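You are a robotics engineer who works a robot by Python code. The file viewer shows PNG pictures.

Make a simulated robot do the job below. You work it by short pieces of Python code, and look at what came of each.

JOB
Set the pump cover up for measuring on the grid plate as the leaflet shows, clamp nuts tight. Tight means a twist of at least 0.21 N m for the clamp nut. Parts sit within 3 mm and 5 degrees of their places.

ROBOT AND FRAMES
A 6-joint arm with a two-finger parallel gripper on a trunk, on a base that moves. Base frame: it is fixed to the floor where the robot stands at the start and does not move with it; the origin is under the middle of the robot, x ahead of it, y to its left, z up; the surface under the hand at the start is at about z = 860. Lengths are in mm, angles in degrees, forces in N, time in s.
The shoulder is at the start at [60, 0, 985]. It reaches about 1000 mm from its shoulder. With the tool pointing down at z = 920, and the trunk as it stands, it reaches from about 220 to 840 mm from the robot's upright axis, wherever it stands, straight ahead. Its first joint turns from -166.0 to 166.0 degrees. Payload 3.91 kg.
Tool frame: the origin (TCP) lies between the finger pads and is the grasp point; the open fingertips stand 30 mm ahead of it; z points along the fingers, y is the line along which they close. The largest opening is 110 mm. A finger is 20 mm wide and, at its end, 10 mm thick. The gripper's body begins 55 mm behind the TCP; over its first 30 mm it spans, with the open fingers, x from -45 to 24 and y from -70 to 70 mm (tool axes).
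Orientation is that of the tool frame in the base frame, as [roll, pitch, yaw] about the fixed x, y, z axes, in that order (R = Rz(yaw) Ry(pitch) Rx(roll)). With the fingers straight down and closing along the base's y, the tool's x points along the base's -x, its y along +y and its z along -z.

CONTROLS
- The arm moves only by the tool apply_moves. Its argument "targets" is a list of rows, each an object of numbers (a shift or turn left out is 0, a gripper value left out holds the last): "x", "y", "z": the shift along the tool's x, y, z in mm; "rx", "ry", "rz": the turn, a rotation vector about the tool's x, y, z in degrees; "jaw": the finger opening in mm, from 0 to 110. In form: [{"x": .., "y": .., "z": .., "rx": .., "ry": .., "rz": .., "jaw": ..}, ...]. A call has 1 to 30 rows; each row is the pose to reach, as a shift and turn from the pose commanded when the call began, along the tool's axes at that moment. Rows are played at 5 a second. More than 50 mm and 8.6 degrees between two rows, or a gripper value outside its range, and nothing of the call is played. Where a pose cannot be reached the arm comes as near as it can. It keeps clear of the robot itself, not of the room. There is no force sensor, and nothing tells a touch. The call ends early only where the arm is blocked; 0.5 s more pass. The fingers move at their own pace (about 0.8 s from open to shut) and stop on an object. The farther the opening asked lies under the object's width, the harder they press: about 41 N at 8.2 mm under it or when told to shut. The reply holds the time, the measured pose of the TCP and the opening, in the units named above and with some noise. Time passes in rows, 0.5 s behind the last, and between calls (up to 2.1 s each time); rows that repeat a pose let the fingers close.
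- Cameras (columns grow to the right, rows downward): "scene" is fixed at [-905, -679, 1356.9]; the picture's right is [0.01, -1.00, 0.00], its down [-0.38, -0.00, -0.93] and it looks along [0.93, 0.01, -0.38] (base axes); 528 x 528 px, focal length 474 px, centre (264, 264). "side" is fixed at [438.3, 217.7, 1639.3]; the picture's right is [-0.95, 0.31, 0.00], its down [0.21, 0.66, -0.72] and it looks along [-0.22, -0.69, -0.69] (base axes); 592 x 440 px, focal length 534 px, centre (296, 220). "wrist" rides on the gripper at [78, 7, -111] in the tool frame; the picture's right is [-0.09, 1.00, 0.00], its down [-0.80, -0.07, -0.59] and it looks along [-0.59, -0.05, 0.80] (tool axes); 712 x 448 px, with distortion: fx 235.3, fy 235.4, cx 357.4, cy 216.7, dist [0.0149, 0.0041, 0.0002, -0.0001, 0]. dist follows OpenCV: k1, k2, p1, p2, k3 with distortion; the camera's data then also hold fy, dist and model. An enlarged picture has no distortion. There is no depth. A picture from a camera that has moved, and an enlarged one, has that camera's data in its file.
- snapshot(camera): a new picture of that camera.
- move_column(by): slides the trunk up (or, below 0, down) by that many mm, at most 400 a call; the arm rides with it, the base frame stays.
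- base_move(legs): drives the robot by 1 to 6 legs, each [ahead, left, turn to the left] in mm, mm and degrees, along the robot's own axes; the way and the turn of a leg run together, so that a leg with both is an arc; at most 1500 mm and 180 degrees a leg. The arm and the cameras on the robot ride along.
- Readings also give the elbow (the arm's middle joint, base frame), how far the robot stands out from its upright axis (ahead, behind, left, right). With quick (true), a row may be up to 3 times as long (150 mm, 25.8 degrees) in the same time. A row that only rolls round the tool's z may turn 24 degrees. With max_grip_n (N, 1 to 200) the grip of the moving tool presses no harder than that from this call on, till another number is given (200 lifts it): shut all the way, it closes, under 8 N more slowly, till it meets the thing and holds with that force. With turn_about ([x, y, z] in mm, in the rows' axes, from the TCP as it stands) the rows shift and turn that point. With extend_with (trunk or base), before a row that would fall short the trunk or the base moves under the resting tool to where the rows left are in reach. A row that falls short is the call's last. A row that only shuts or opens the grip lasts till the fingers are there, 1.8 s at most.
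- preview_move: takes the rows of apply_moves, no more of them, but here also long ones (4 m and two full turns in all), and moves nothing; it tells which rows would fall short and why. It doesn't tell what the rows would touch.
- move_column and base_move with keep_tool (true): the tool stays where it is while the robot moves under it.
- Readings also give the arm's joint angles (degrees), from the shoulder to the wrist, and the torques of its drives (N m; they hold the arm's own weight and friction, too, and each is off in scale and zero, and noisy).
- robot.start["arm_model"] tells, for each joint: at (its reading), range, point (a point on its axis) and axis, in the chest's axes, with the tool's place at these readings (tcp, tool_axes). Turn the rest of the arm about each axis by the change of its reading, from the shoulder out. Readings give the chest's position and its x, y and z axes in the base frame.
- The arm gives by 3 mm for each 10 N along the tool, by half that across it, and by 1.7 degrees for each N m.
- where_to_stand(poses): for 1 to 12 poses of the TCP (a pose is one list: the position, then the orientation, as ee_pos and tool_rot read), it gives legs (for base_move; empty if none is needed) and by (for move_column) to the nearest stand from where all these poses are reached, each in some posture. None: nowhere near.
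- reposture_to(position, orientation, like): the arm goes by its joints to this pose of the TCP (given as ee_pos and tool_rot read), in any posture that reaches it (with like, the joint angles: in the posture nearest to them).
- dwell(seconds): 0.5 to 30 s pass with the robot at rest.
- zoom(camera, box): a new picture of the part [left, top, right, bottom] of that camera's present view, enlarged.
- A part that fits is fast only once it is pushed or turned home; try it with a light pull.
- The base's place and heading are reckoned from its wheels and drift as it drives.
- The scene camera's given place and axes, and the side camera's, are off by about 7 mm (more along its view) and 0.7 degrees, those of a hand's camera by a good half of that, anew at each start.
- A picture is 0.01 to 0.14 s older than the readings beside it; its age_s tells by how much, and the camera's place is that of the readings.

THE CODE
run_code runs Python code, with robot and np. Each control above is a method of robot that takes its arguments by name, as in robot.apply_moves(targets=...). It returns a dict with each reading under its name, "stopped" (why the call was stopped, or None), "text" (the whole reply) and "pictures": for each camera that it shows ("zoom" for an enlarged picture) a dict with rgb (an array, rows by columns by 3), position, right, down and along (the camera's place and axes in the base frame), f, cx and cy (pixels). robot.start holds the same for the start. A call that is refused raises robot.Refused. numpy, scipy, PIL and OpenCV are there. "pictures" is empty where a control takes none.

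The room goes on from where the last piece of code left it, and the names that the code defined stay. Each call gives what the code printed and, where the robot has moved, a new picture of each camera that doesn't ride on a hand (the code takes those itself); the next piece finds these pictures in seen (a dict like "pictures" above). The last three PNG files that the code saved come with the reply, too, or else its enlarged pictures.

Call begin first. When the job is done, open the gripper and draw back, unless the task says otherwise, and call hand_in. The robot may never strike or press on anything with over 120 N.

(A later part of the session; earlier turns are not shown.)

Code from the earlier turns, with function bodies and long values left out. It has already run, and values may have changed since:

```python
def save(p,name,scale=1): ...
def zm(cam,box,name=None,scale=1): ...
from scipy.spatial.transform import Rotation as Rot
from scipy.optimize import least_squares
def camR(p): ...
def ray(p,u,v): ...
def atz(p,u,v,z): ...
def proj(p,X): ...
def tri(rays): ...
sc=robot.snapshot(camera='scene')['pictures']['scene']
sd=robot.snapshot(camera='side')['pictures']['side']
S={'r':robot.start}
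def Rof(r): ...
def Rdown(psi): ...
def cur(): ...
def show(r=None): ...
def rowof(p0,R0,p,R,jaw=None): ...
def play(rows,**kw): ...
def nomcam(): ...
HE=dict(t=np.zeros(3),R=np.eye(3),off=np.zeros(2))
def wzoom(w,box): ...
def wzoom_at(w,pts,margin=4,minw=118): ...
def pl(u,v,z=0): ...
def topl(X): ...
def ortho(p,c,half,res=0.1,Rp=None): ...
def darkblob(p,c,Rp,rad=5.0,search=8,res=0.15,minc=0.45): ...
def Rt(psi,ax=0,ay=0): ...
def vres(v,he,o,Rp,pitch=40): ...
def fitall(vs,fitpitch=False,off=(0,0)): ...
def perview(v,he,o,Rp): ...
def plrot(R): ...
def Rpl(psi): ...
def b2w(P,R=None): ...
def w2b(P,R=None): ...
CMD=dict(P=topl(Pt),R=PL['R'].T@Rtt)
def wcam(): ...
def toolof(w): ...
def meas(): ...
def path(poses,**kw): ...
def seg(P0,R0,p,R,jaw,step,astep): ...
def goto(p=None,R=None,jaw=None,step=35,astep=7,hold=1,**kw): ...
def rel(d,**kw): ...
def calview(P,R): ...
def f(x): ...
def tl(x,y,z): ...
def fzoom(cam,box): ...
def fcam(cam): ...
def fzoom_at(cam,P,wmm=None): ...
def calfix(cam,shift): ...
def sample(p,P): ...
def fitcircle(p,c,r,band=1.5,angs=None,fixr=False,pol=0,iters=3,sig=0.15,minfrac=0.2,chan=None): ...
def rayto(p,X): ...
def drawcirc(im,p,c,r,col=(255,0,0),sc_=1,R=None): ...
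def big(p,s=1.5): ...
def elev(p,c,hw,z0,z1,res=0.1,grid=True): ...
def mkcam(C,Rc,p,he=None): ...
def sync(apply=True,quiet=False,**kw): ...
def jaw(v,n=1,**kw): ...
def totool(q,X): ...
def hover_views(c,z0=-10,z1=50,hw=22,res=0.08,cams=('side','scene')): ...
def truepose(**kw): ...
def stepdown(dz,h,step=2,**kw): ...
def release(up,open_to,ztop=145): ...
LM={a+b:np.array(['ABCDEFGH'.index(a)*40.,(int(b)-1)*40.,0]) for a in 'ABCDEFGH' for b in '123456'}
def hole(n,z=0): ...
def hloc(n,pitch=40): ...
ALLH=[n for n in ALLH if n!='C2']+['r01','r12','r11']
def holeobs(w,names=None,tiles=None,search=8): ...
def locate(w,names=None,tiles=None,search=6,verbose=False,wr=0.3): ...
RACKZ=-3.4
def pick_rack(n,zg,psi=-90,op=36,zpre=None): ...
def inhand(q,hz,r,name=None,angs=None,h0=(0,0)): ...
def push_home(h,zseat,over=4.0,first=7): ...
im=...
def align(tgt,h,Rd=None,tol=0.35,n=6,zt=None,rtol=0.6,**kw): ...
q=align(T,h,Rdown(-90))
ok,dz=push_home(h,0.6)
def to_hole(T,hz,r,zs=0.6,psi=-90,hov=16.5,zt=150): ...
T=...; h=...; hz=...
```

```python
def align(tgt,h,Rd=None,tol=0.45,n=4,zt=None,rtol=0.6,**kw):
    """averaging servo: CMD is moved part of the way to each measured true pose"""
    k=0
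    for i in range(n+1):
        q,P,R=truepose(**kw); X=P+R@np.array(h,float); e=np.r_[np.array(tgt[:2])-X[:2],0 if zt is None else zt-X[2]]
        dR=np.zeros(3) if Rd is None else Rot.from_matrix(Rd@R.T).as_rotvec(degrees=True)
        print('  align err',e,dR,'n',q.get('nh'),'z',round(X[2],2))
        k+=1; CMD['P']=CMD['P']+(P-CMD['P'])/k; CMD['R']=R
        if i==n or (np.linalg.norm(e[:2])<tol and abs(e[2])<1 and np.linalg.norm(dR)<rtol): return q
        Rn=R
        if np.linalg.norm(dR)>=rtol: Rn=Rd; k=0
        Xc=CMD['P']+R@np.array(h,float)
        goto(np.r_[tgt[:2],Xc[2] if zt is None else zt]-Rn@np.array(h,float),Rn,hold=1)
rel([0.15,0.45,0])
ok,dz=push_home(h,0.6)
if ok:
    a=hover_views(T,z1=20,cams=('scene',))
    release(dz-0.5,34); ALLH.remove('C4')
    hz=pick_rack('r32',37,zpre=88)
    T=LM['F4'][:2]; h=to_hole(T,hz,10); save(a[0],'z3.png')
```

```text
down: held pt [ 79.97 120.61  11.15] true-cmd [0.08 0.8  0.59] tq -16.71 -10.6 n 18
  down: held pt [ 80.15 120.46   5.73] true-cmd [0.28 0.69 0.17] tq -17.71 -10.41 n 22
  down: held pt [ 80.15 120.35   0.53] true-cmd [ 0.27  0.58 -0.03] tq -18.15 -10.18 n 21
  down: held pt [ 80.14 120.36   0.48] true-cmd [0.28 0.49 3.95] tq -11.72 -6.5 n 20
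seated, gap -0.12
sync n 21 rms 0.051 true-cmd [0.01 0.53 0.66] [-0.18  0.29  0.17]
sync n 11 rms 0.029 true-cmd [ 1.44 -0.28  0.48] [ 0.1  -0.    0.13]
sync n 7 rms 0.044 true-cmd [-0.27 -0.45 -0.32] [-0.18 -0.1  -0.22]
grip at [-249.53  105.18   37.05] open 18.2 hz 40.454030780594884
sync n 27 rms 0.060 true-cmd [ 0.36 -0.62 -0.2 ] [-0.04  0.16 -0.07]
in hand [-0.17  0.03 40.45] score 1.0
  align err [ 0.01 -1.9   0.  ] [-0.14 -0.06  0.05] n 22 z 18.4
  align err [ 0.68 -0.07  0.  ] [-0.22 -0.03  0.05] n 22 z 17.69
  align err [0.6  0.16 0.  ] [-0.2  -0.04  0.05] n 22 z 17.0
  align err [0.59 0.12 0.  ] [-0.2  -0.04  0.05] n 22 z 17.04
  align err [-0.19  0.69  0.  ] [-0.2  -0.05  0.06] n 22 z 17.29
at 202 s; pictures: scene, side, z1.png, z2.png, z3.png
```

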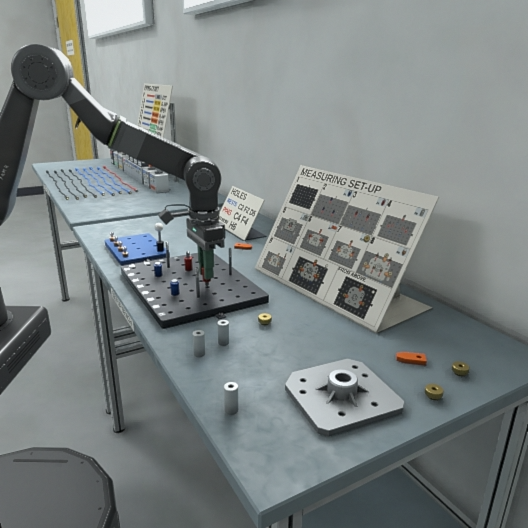

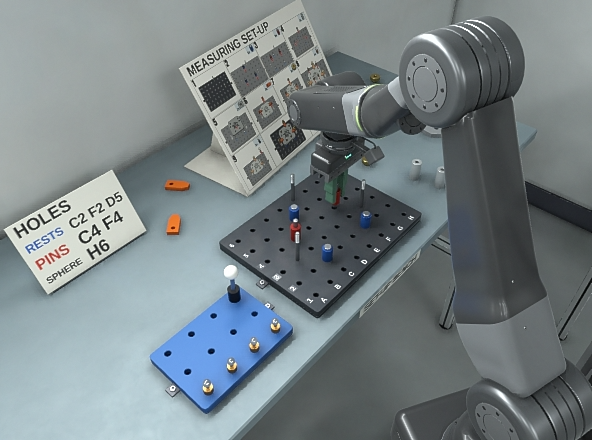

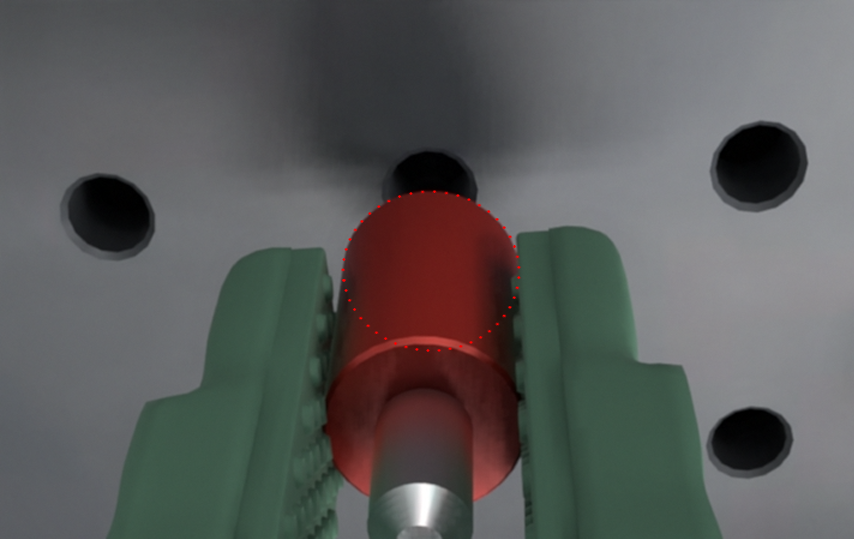

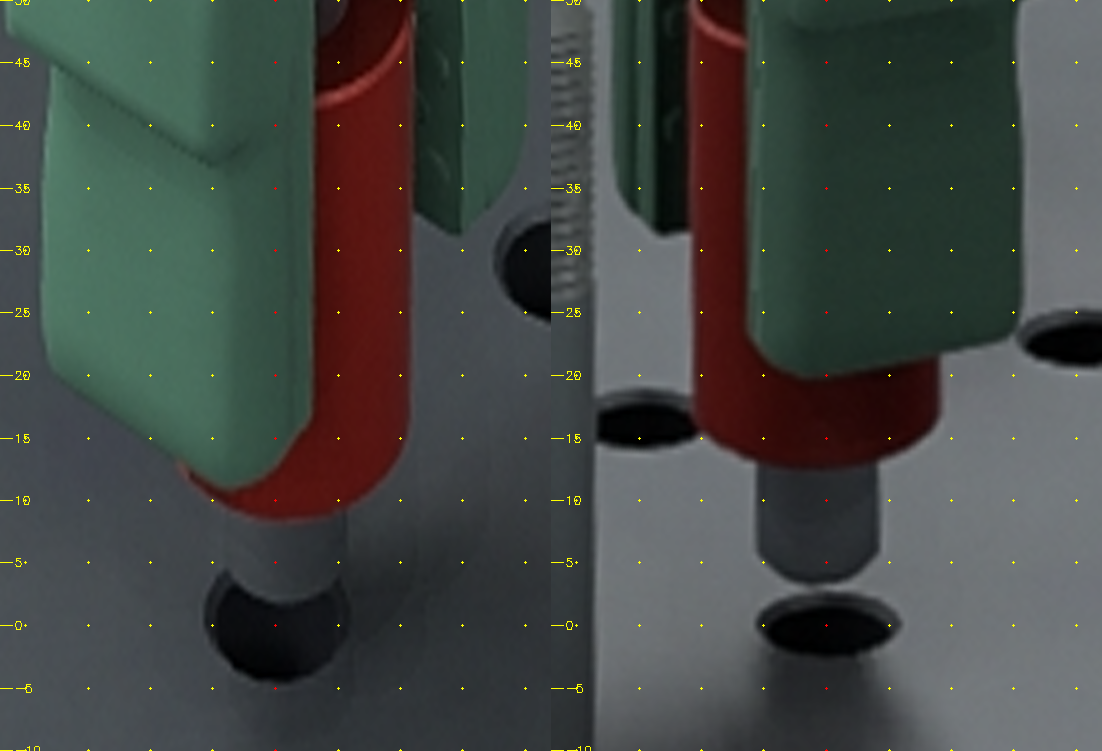

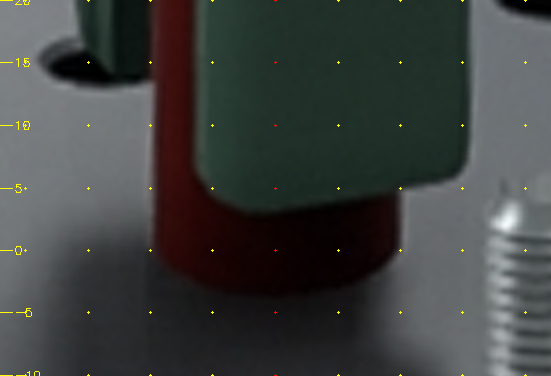

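```python
ok,dz=push_home(h,0.6)
if ok:
    a=hover_views(T,z1=20,cams=('scene',))
    release(dz-0.5,34); ALLH.remove('F4')
    goto([370,60,170],-90); q=sync()
    scc=fcam('scene')
    for uv in[(223,325),(199,334),(231,386)]: print(atz(scc,*uv,26))
    save(q,'w.png',1.5); save(a[0],'z3.png')
    qs1=q; zs1=wzoom(q,[130,0,470,214]); save(zs1,'z1.png',1.5)
```

```text
down: held pt [200.51 119.93  11.09] true-cmd [0.46 0.03 0.61] tq -18.21 -10.59 n 20
  down: held pt [200.42 120.05   5.31] true-cmd [ 0.4   0.2  -0.18] tq -19.95 -10.04 n 19
  down: held pt [200.42 120.07   0.77] true-cmd [0.4  0.23 0.29] tq -19.01 -10.09 n 19
  reading off by [ 1.54 -0.33  6.5 ]
  down: held pt [200.44 120.07   0.58] true-cmd [0.37 0.19 3.98] tq -14.81 -7.26 n 18
seated, gap -0.02
sync n 19 rms 0.043 true-cmd [ 0.64 -0.49  0.66] [ 0.08 -0.03 -0.04]
[425.05  55.24  26.  ]
[434.25   2.22  26.  ]
[603.31 -15.22  26.  ]
at 211 s; pictures: scene, side, w.png, z3.png, z1.png
```

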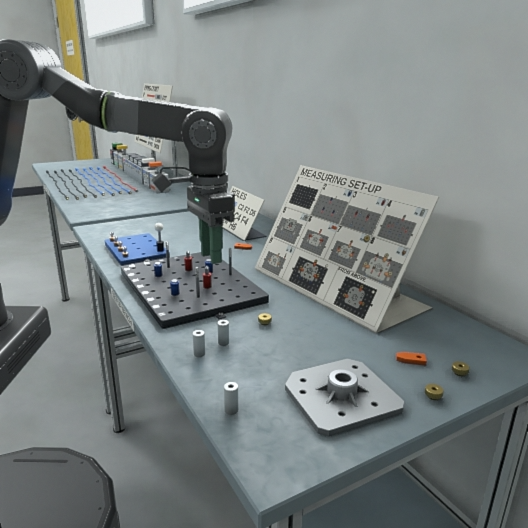

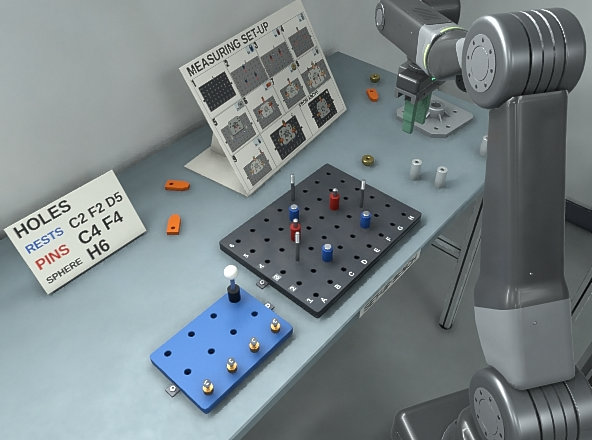

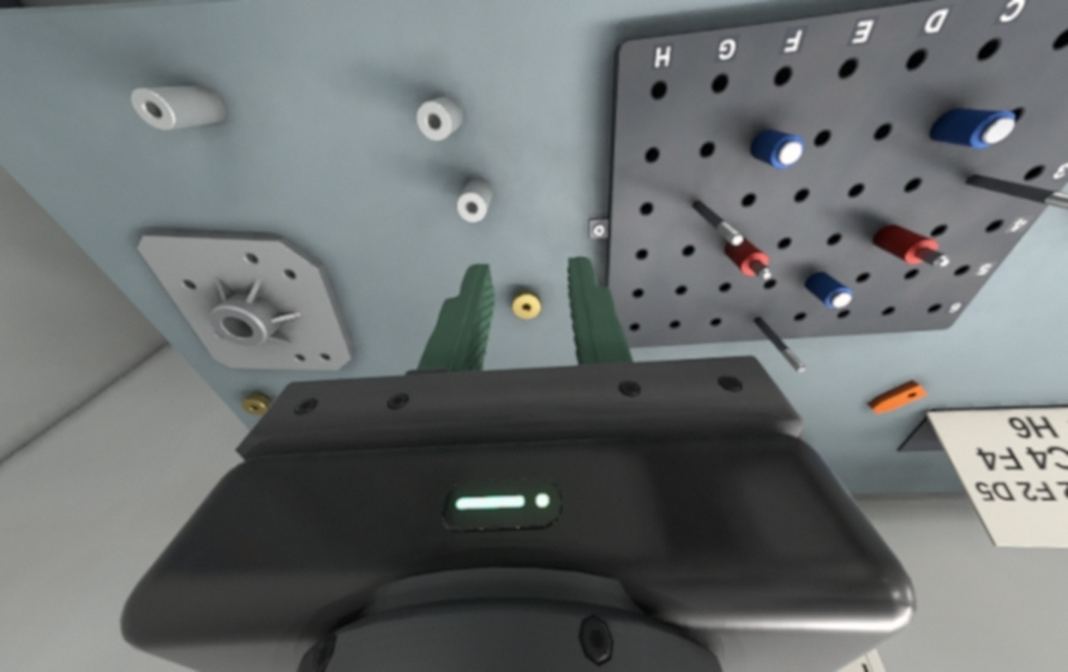

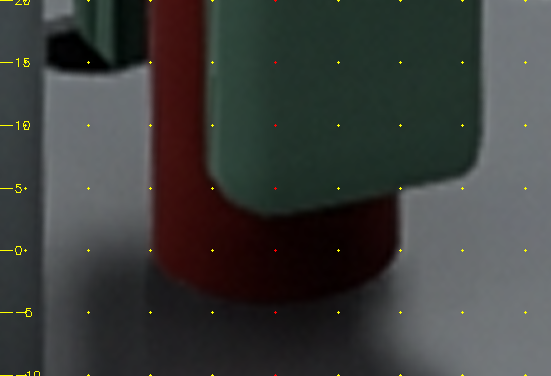

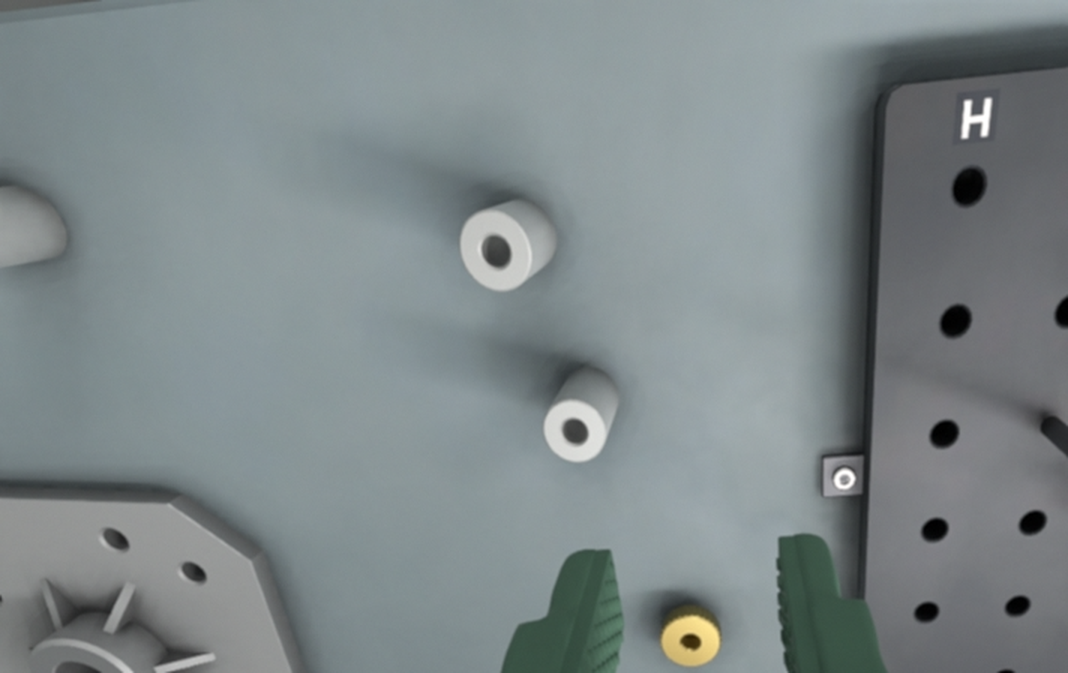

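```python
sdc=fcam('side')
def refine2(X,r,cams,pol=-1,band=2.0,fixr=False):
    X=np.array(X,float)
    for it in range(2):
        rs=[];rr=[]
        for p in cams:
            c=fitcircle(p,X,r,pol=pol,band=band if it==0 else 1,fixr=fixr)
            rs.append(rayto(p,c[0])); rr.append((round(c[1],2),round(c[2],2)))
        X,e=tri(rs)
    print(X,np.round(e,2),rr); return X
SL=[]
for a,b in[((575,431),(417,162)),((496,251),(442,169.5))]:
    X,e=tri([ray(zs1,a[0]/1.5,a[1]/1.5),ray(sdc,*b)]); print(X,e)
    X=refine2(X,10.5,[wzoom_at(qs1,[X]),fzoom_at('side',X),fzoom_at('scene',X)]); SL.append(X)
X,e=tri([ray(qs1,153/1.5,110/1.5),ray(scc,231,386)]); print(X,e); SL.append(X)
X,e=tri([ray(zs1,691/1.5,640/1.5),ray(sdc,368,158.5)]); print('nut',X,e)
N1=refine2(X,12.5,[wzoom_at(qs1,[X]),fzoom_at('side',X),fzoom_at('scene',X)])
ims=[elev(fzoom_at(cam,[*c[:2],0]),c,18,-35,45,0.11) for c in(SL[0],N1) for cam in('side','scene')]
save(np.hstack(ims),'z1.png')
z=wzoom_at(qs1,[SL[1]]); print('bore',fitcircle(z,SL[1],4.5,pol=1)); save(z,'z2.png')
```

```text
[415.94  59.38  26.37] [0.11290455446170816, 0.11290455446167498]
[416.45  59.48  26.15] [0.17 0.08 0.17] [(10.78, 0.81), (11.01, 0.77), (10.48, 0.98)]
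[429.38   3.47  26.51] [0.702454936433366, 0.7024549364333881]
[430.08   2.96  26.15] [0.15 0.08 0.11] [(10.78, 0.82), (10.99, 0.82), (10.46, 0.98)]
[603.6  -15.21  26.24] [0.1379974813677395, 0.13799748136781417]
nut [386.7  168.68  -2.68] [0.44273912823033906, 0.442739128230347]
[387.4  169.53  -3.05] [0.03 0.14 0.17] [(13.39, 0.88), (13.86, 0.37), (13.43, 0.97)]
bore (array([430.12,   2.85,  26.15]), 4.362032164188267, 0.7666666666666667)
at 211 s; pictures: z1.png, z2.png
```

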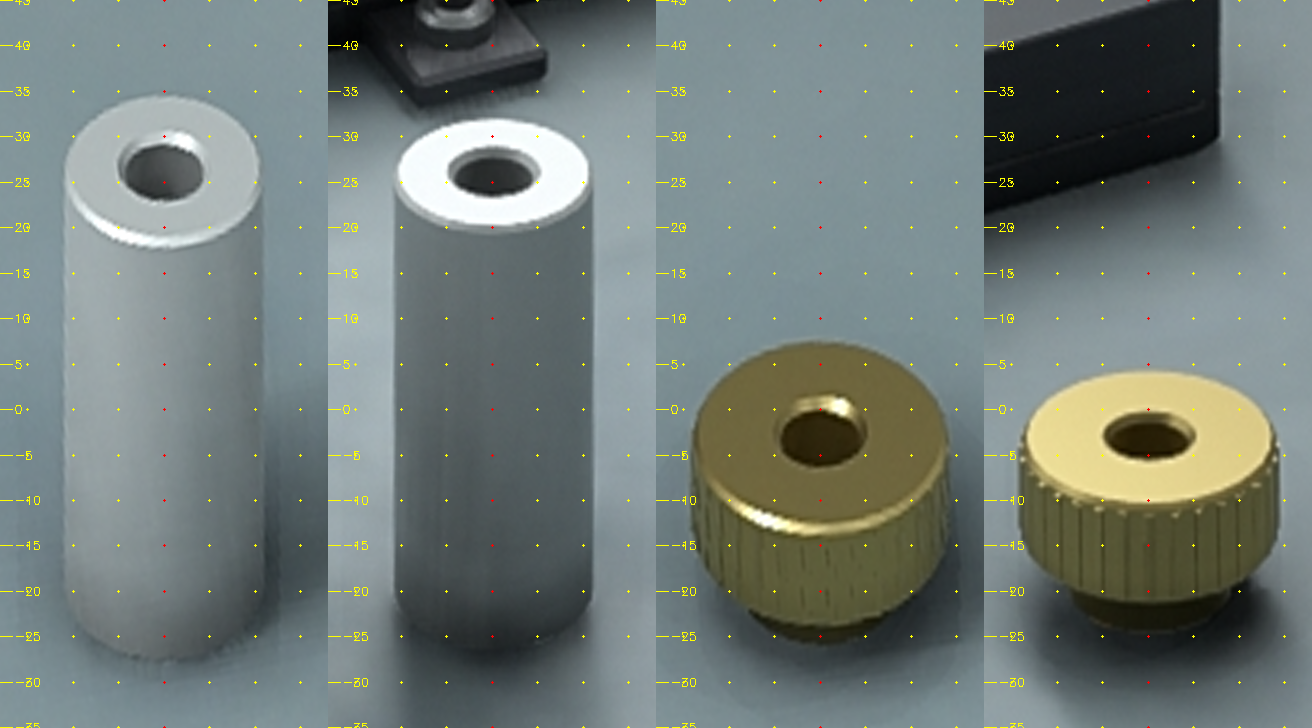

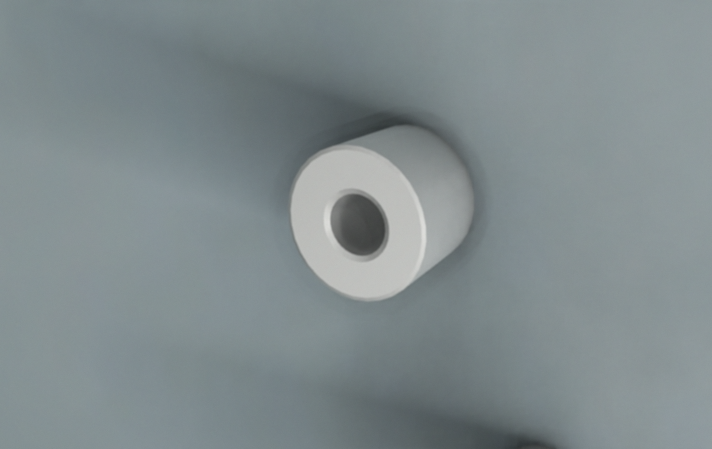

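```python
TABLE=-19.7
def see_top(X,r,pol=-1,band=3,minw=150):
    """locate a round top at known height from the commanded pose; shift CMD so that it lies at X"""
    w=wcam(); z=wzoom_at(w,[X],minw=minw); c=fitcircle(z,X,r,pol=pol,band=band)
    print('  top seen at',c[0]-X,'r',round(c[1],2),'score',round(c[2],2)); return c,z
def pick_sleeve(X,psi=-90):
    c=X[:2]
    goto([*c,max(CMD['P'][2],130)],psi,jaw=42); sync()
    goto([*c,70],psi,step=25)
    q,P,R=truepose(); print(P-CMD['P'],q.get('nh'))
    cc,z=see_top(X,10.7); assert cc[2]>0.5 and abs(cc[1]-10.7)<0.5
    CMD['P']=CMD['P']-(cc[0]-X)
    goto([*c,31],psi,step=12)
    jaw(0,max_grip_n=30); jaw(0)
    print('open',S['r']['opening']); hz=CMD['P'][2]-TABLE
    rel([0,0,10],step=5,hold=0); goto([*c,160],step=30,hold=0); return hz
def to_stud(T,hz,r,psi=-90,zs=77):
    goto([*T,max(CMD['P'][2],hz+zs+25)],psi); sync(); goto([*T,hz+zs+12],psi,step=20); goto([*T,hz+zs],step=6)
    q,P,R=truepose(); h,im=inhand(q,hz,r); save(im,'z1.png')
    q=align(T,h,Rdown(psi))
    save(np.hstack(hover_views(T,55,125)),'z2.png'); return h
hz=pick_sleeve(SL[0])
T=LM['E6'][:2]; h=to_stud(T,hz,11)
```

```text
sync n 32 rms 0.068 true-cmd [ 0.15 -0.32 -0.51] [-0.    0.11 -0.03]
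[-0.04  0.76  0.98] 11
  top seen at [ 0.93 -0.24  0.  ] r 11.03 score 0.27
Traceback (most recent call last):
  File "code33", line 23, in <module>
    hz=pick_sleeve(SL[0])
  File "code33", line 12, in pick_sleeve
    cc,z=see_top(X,10.7); assert cc[2]>0.5 and abs(cc[1]-10.7)<0.5
                                 ^^^^^^^^^^^^^^^^^^^^^^^^^^^^^^^^^
AssertionError
at 213 s; pictures: scene, side, 721_zoom.png, 722_zoom.png, 724_zoom.png
```

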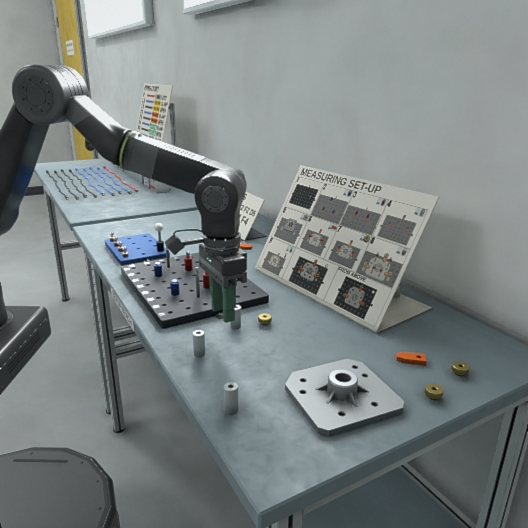

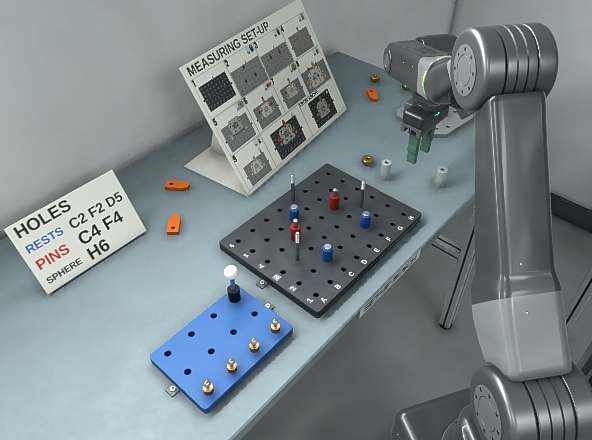

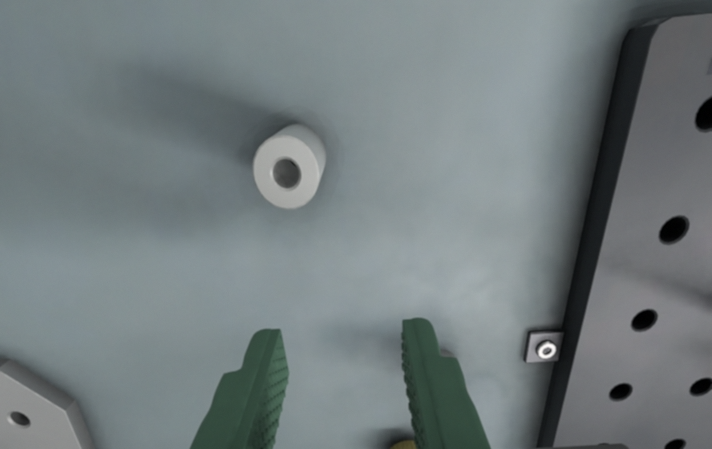

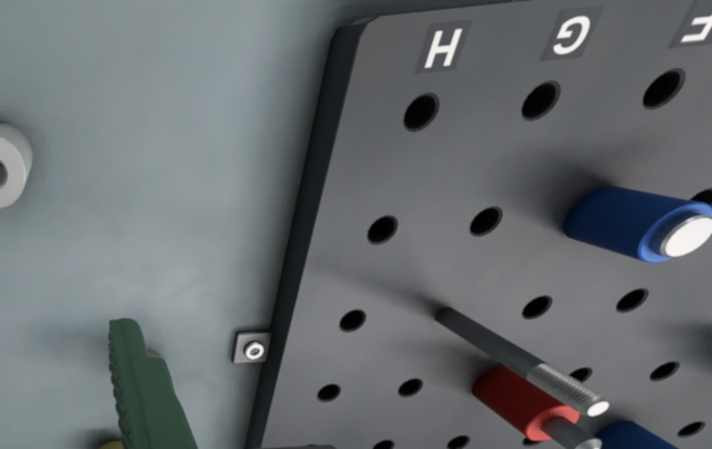

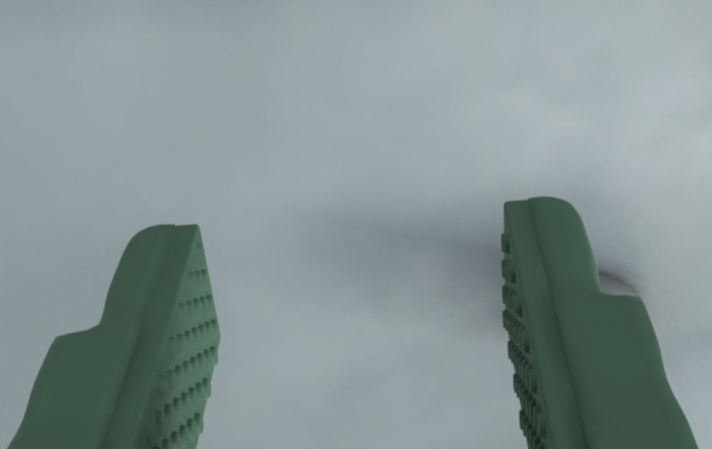

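```python
show()
goto([400,70,150],-90); q=sync()
X,e=tri([ray(fcam('scene'),236,308),ray(fcam('side'),386.5,162.5)]); print(X,e)
X=atz(fcam('side'),386.5,162.5,26.15); print(X)
X=refine2(X,10.7,[wzoom_at(q,[X]),fzoom_at('side',X)],band=3); SL[0]=X
save(q,'w.png',1.5)
a=sd['rgb'].astype(int); b=robot.snapshot(camera='side')['pictures']['side']['rgb'].astype(int)
a2=sc['rgb'].astype(int); b2=robot.snapshot(camera='scene')['pictures']['scene']['rgb'].astype(int)
save(np.hstack([np.clip(np.abs(a-b)*3,0,255)[:440],np.clip(np.abs(a2-b2)*3,0,255)[60:500]]).astype(np.uint8),'d.png')
```

```text
t 213.3 pos [-96.4, -599.3, 951.4] rot [180.0, 0.0, 120.5] open 42.4 q [98.6, 47.5, 0.0, 59.7, 0.0, 72.7, -38.9] tq [1.62, -22.53, -0.4, -12.67, -1.0, -0.12, -0.03] stop None
sync n 32 rms 0.079 true-cmd [-0.12  0.88 -0.59] [ 0.04 -0.07 -0.02]
[371.51 110.01  24.73] [0.1785793844955132, 0.17857938449550936]
[370.02 109.28  26.15]
[369.73 110.29  26.07] [0.05 0.05] [(10.43, 0.67), (11.0, 0.78)]
at 214 s; pictures: scene, side, w.png, d.png
```

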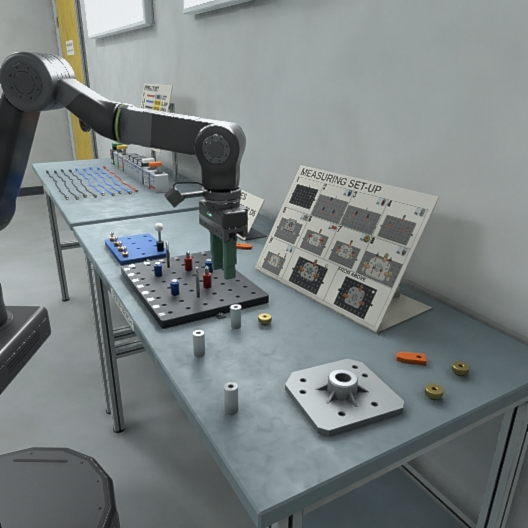

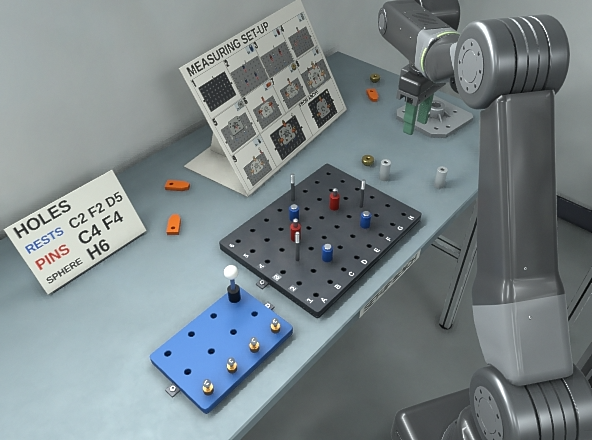

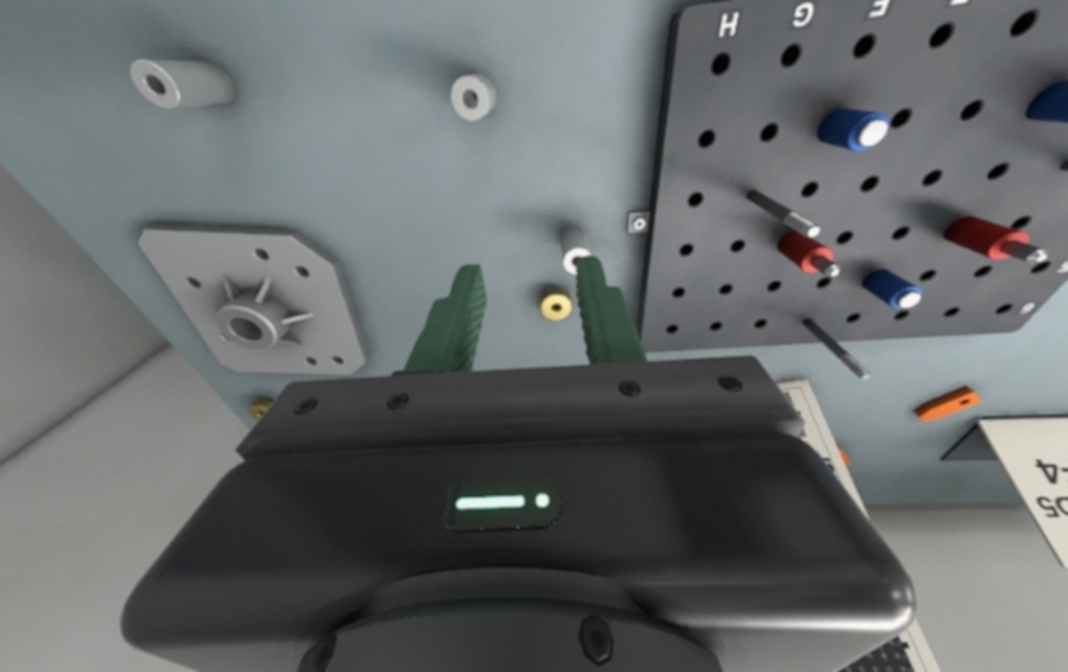

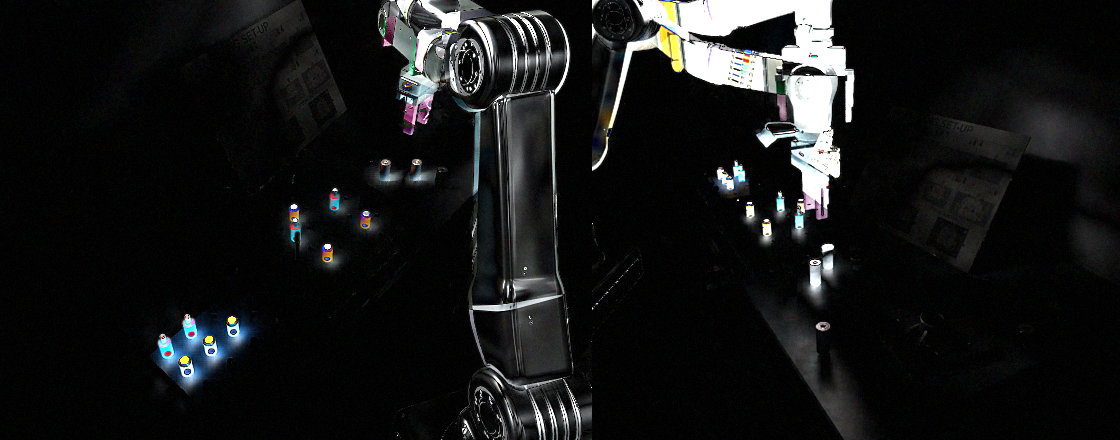

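```python
hz=pick_sleeve(SL[0])
T=LM['E6'][:2]; h=to_stud(T,hz,11)
```

```text
sync n 27 rms 0.071 true-cmd [-0.82 -0.07  0.51] [-0.1   0.    0.06]
[ 0.17  0.25 -0.55] 17
  top seen at [-0.12  0.23  0.  ] r 10.48 score 0.87
open 20.7
sync n 20 rms 0.068 true-cmd [-1.57 -0.66 -1.52] [-0.21 -0.27  0.35]
in hand [ 0.04 -0.07 50.7 ] score 0.8444444444444444
  align err [-0.2  -0.69  0.  ] [ 0.02 -0.21  0.14] n 19 z 77.2
  align err [-0.11 -0.75  0.  ] [ 0.01 -0.21  0.13] n 19 z 77.57
  align err [0.49 0.18 0.  ] [ 0.01 -0.2   0.14] n 19 z 77.83
  align err [-0.08  0.29  0.  ] [ 0.01 -0.21  0.12] n 19 z 77.82
at 227 s; pictures: scene, side, z1.png, z2.png
```

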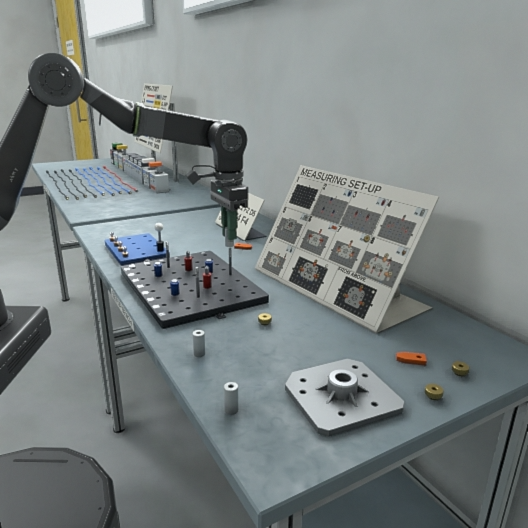

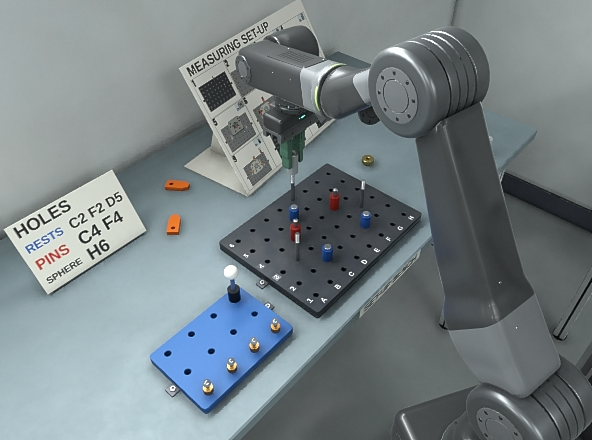

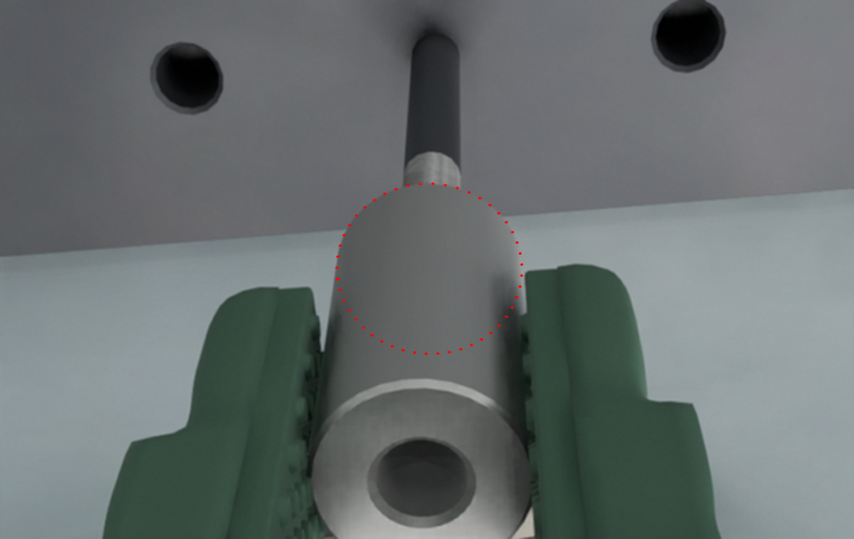

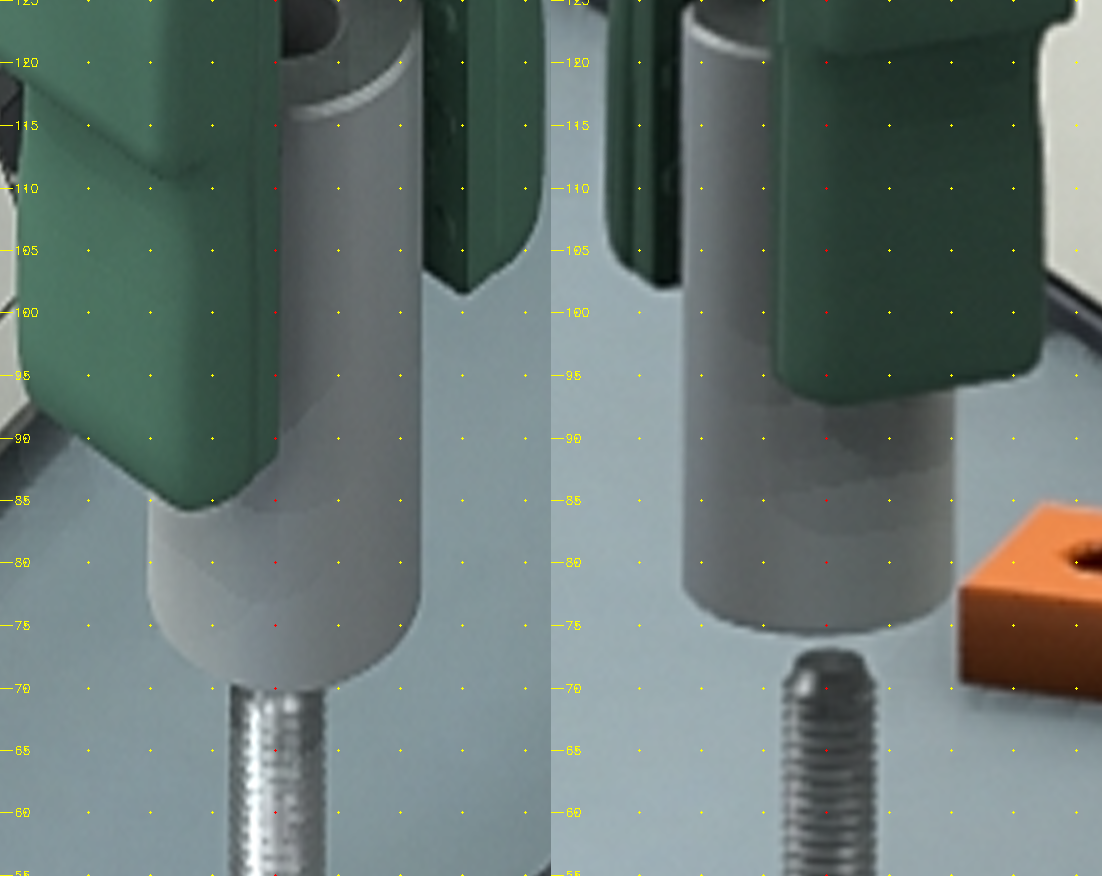

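```python
def slide_down(h,zseat,steps=(8,8,15,15,15),over=2.0):
    for s_ in steps:
        q,d=stepdown(s_,h,step=2 if s_<10 else 4)
        if d[2]>2.2: print('BLOCKED'); return False,d[2]
    P,R=toolof(q); gap=(P+R@np.array(h))[2]-zseat
    q,d=stepdown(gap-3,h,step=4)
    if d[2]>2.2: print('BLOCKED'); return False,d[2]
    d0=d[2]
    q,d=stepdown(3+over,h,step=2); P,R=toolof(q); gap=(P+R@np.array(h))[2]-zseat
    print('gap',gap); return abs(gap)<1.5,d[2]
rel([0,0.45,0])
ok,dz=slide_down(h,0.6)
save(np.hstack(hover_views(T,-10,60)),'z2.png')
```

```text
down: held pt [160.65 200.38  70.18] true-cmd [ 0.64 -0.    0.57] tq -21.64 -12.75 n 19
  down: held pt [160.13 200.39  61.78] true-cmd [ 0.12 -0.    0.18] tq -20.97 -13.24 n 18
  down: held pt [160.1  200.34  46.75] true-cmd [ 0.11 -0.03  0.14] tq -22.0 -12.73 n 18
  down: held pt [160.33 200.46  31.32] true-cmd [ 0.37  0.15 -0.28] tq -21.51 -12.72 n 20
  down: held pt [160.62 200.81  16.77] true-cmd [0.65 0.49 0.17] tq -22.06 -11.99 n 19
  down: held pt [160.44 200.91   3.98] true-cmd [0.45 0.48 0.55] tq -22.17 -12.28 n 19
  down: held pt [160.62 200.34   0.13] true-cmd [ 0.61 -0.11  1.69] tq -20.03 -10.86 n 18
gap -0.4744588349580837
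at 236 s; pictures: scene, side, z2.png
```

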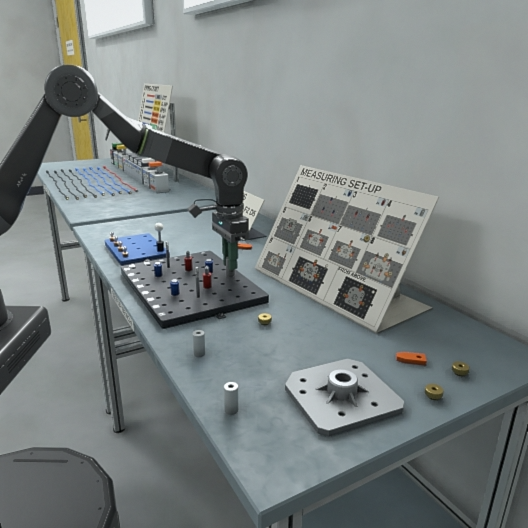

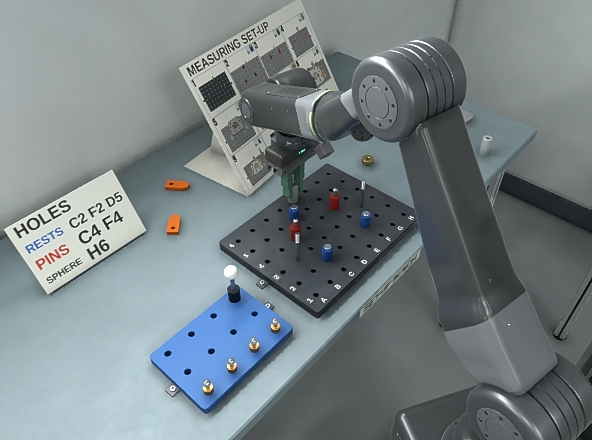

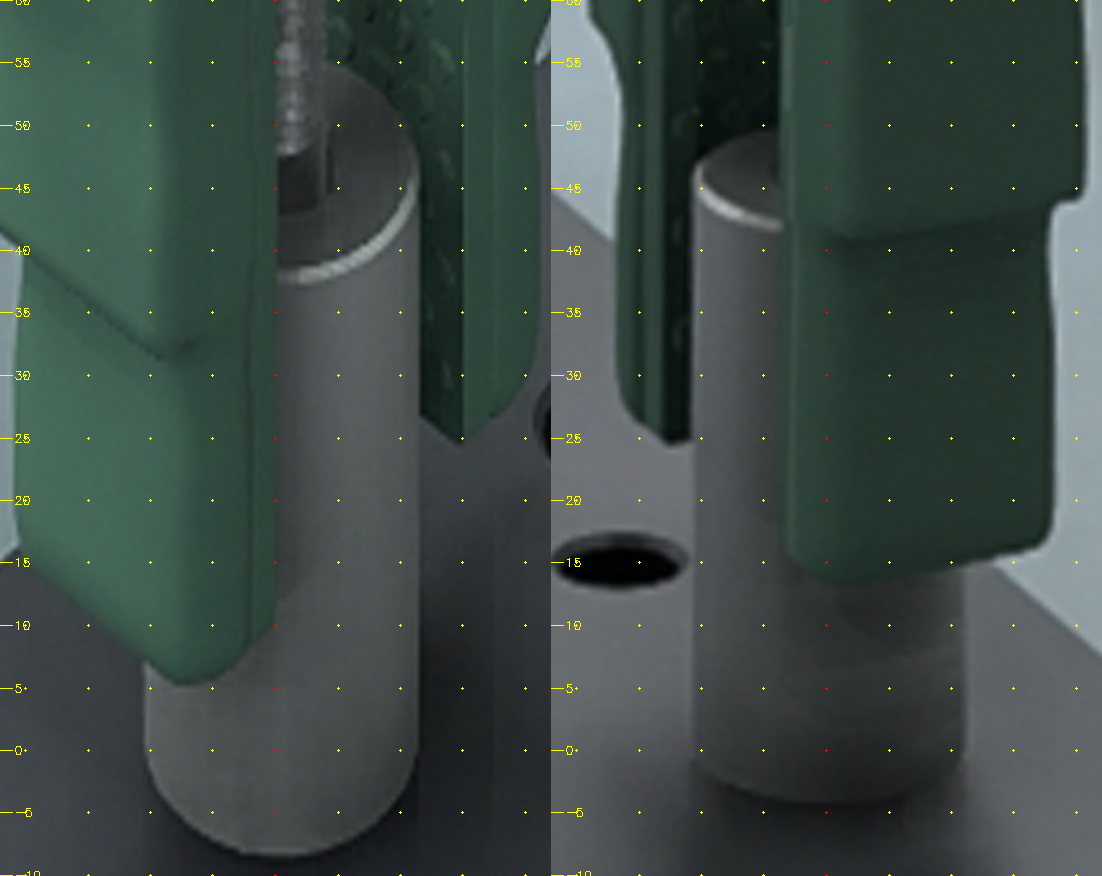

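```python
release(1.2,38)
hz=pick_sleeve(SL[1])
T=LM['B3'][:2]; h=to_stud(T,hz,11)
```

```text
sync n 23 rms 0.060 true-cmd [ 1.15 -2.54  0.45] [ 0.36 -0.05 -0.06]
[ 0.88  1.2  -0.19] 10
  top seen at [-0.48 -0.79  0.  ] r 10.45 score 0.83
open 20.7
sync n 29 rms 0.070 true-cmd [-1.48  0.89 -0.22] [-0.01  0.01 -0.14]
in hand [-0.57  0.01 50.7 ] score 0.7555555555555555
  align err [ 0.23 -0.79  0.  ] [ 0.13 -0.02 -0.36] n 23 z 77.26
  align err [-0.55 -0.52  0.  ] [ 0.11 -0.04 -0.36] n 23 z 76.1
  align err [0.17 0.36 0.  ] [ 0.12 -0.02 -0.36] n 23 z 76.38
at 254 s; pictures: scene, side, z1.png, z2.png
```

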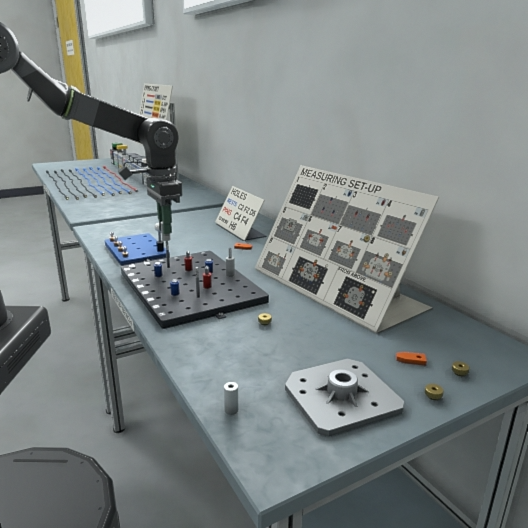

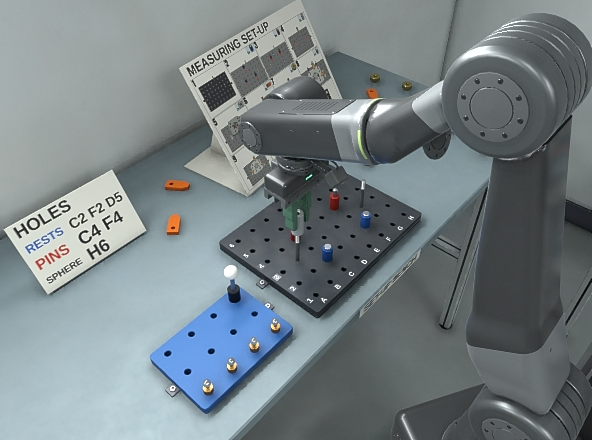

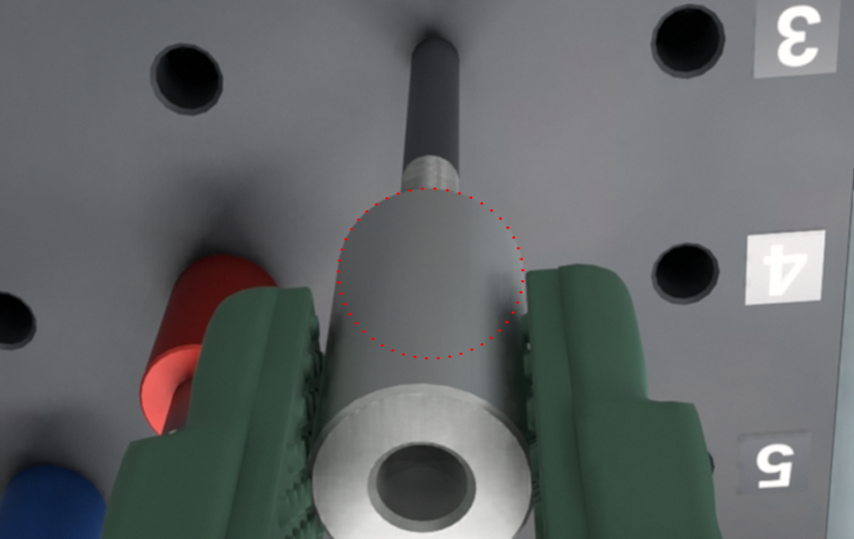

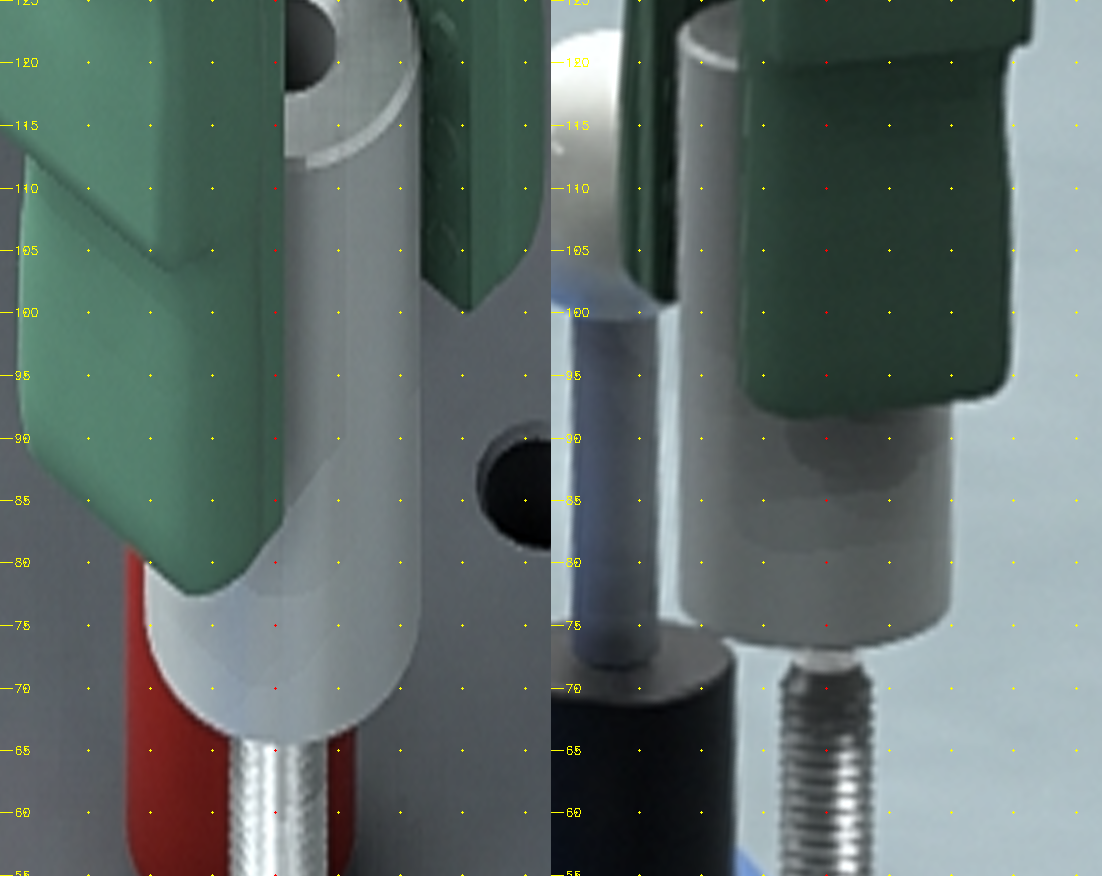

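```python
rel([0.15,0.6,0])
ok,dz=slide_down(h,0.6)
if ok:
    a=hover_views(T,-10,60,cams=('scene',))
    release(dz-0.4,38)
    goto([400,20,160],-90); sync()
    hz=pick_sleeve(SL[2])
    T=LM['G3'][:2]; h=to_stud(T+[0,0.5],hz,11); save(a[0],'z3.png')
```

```text
down: held pt [40.01 79.97 68.14] true-cmd [-0.08 -0.52 -0.44] tq -15.32 -11.56 n 23
  down: held pt [40.09 80.38 60.87] true-cmd [-0.01 -0.04  0.29] tq -14.64 -11.21 n 20
  down: held pt [40.39 80.47 45.56] true-cmd [ 0.3   0.03 -0.02] tq -15.63 -11.87 n 20
  down: held pt [40.7  80.38 30.04] true-cmd [ 0.62 -0.13 -0.54] tq -15.99 -10.79 n 25
  down: held pt [40.2  80.22 16.01] true-cmd [ 0.13 -0.27  0.42] tq -15.31 -10.07 n 22
  down: held pt [40.17 80.2   3.03] true-cmd [ 0.07 -0.28 -0.14] tq -16.33 -9.65 n 21
  down: held pt [40.25 79.88  0.12] true-cmd [ 0.14 -0.7   1.95] tq -14.01 -8.17 n 21
gap -0.47730120464754433
sync n 28 rms 0.070 true-cmd [ 0.66 -2.31 -0.29] [ 0.09  0.12 -0.05]
sync n 11 rms 0.041 true-cmd [ 1.89 -0.1   1.16] [-0.13  0.02 -0.05]
few holes 1
[ 0. -0.  0.] None
  top seen at [1.1  0.24 0.  ] r 10.85 score 0.81
open 20.8
sync n 26 rms 0.067 true-cmd [-2.23  0.25 -1.16] [-0.09 -0.22 -0.01]
in hand [-0.94 -0.   50.7 ] score 0.9333333333333333
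  align err [-0.41 -1.69  0.  ] [0.08 0.2  0.  ] n 22 z 77.79
  align err [-0.16 -0.14  0.  ] [0.05 0.2  0.01] n 22 z 76.8
at 281 s; pictures: scene, side, z1.png, z2.png, z3.png
```

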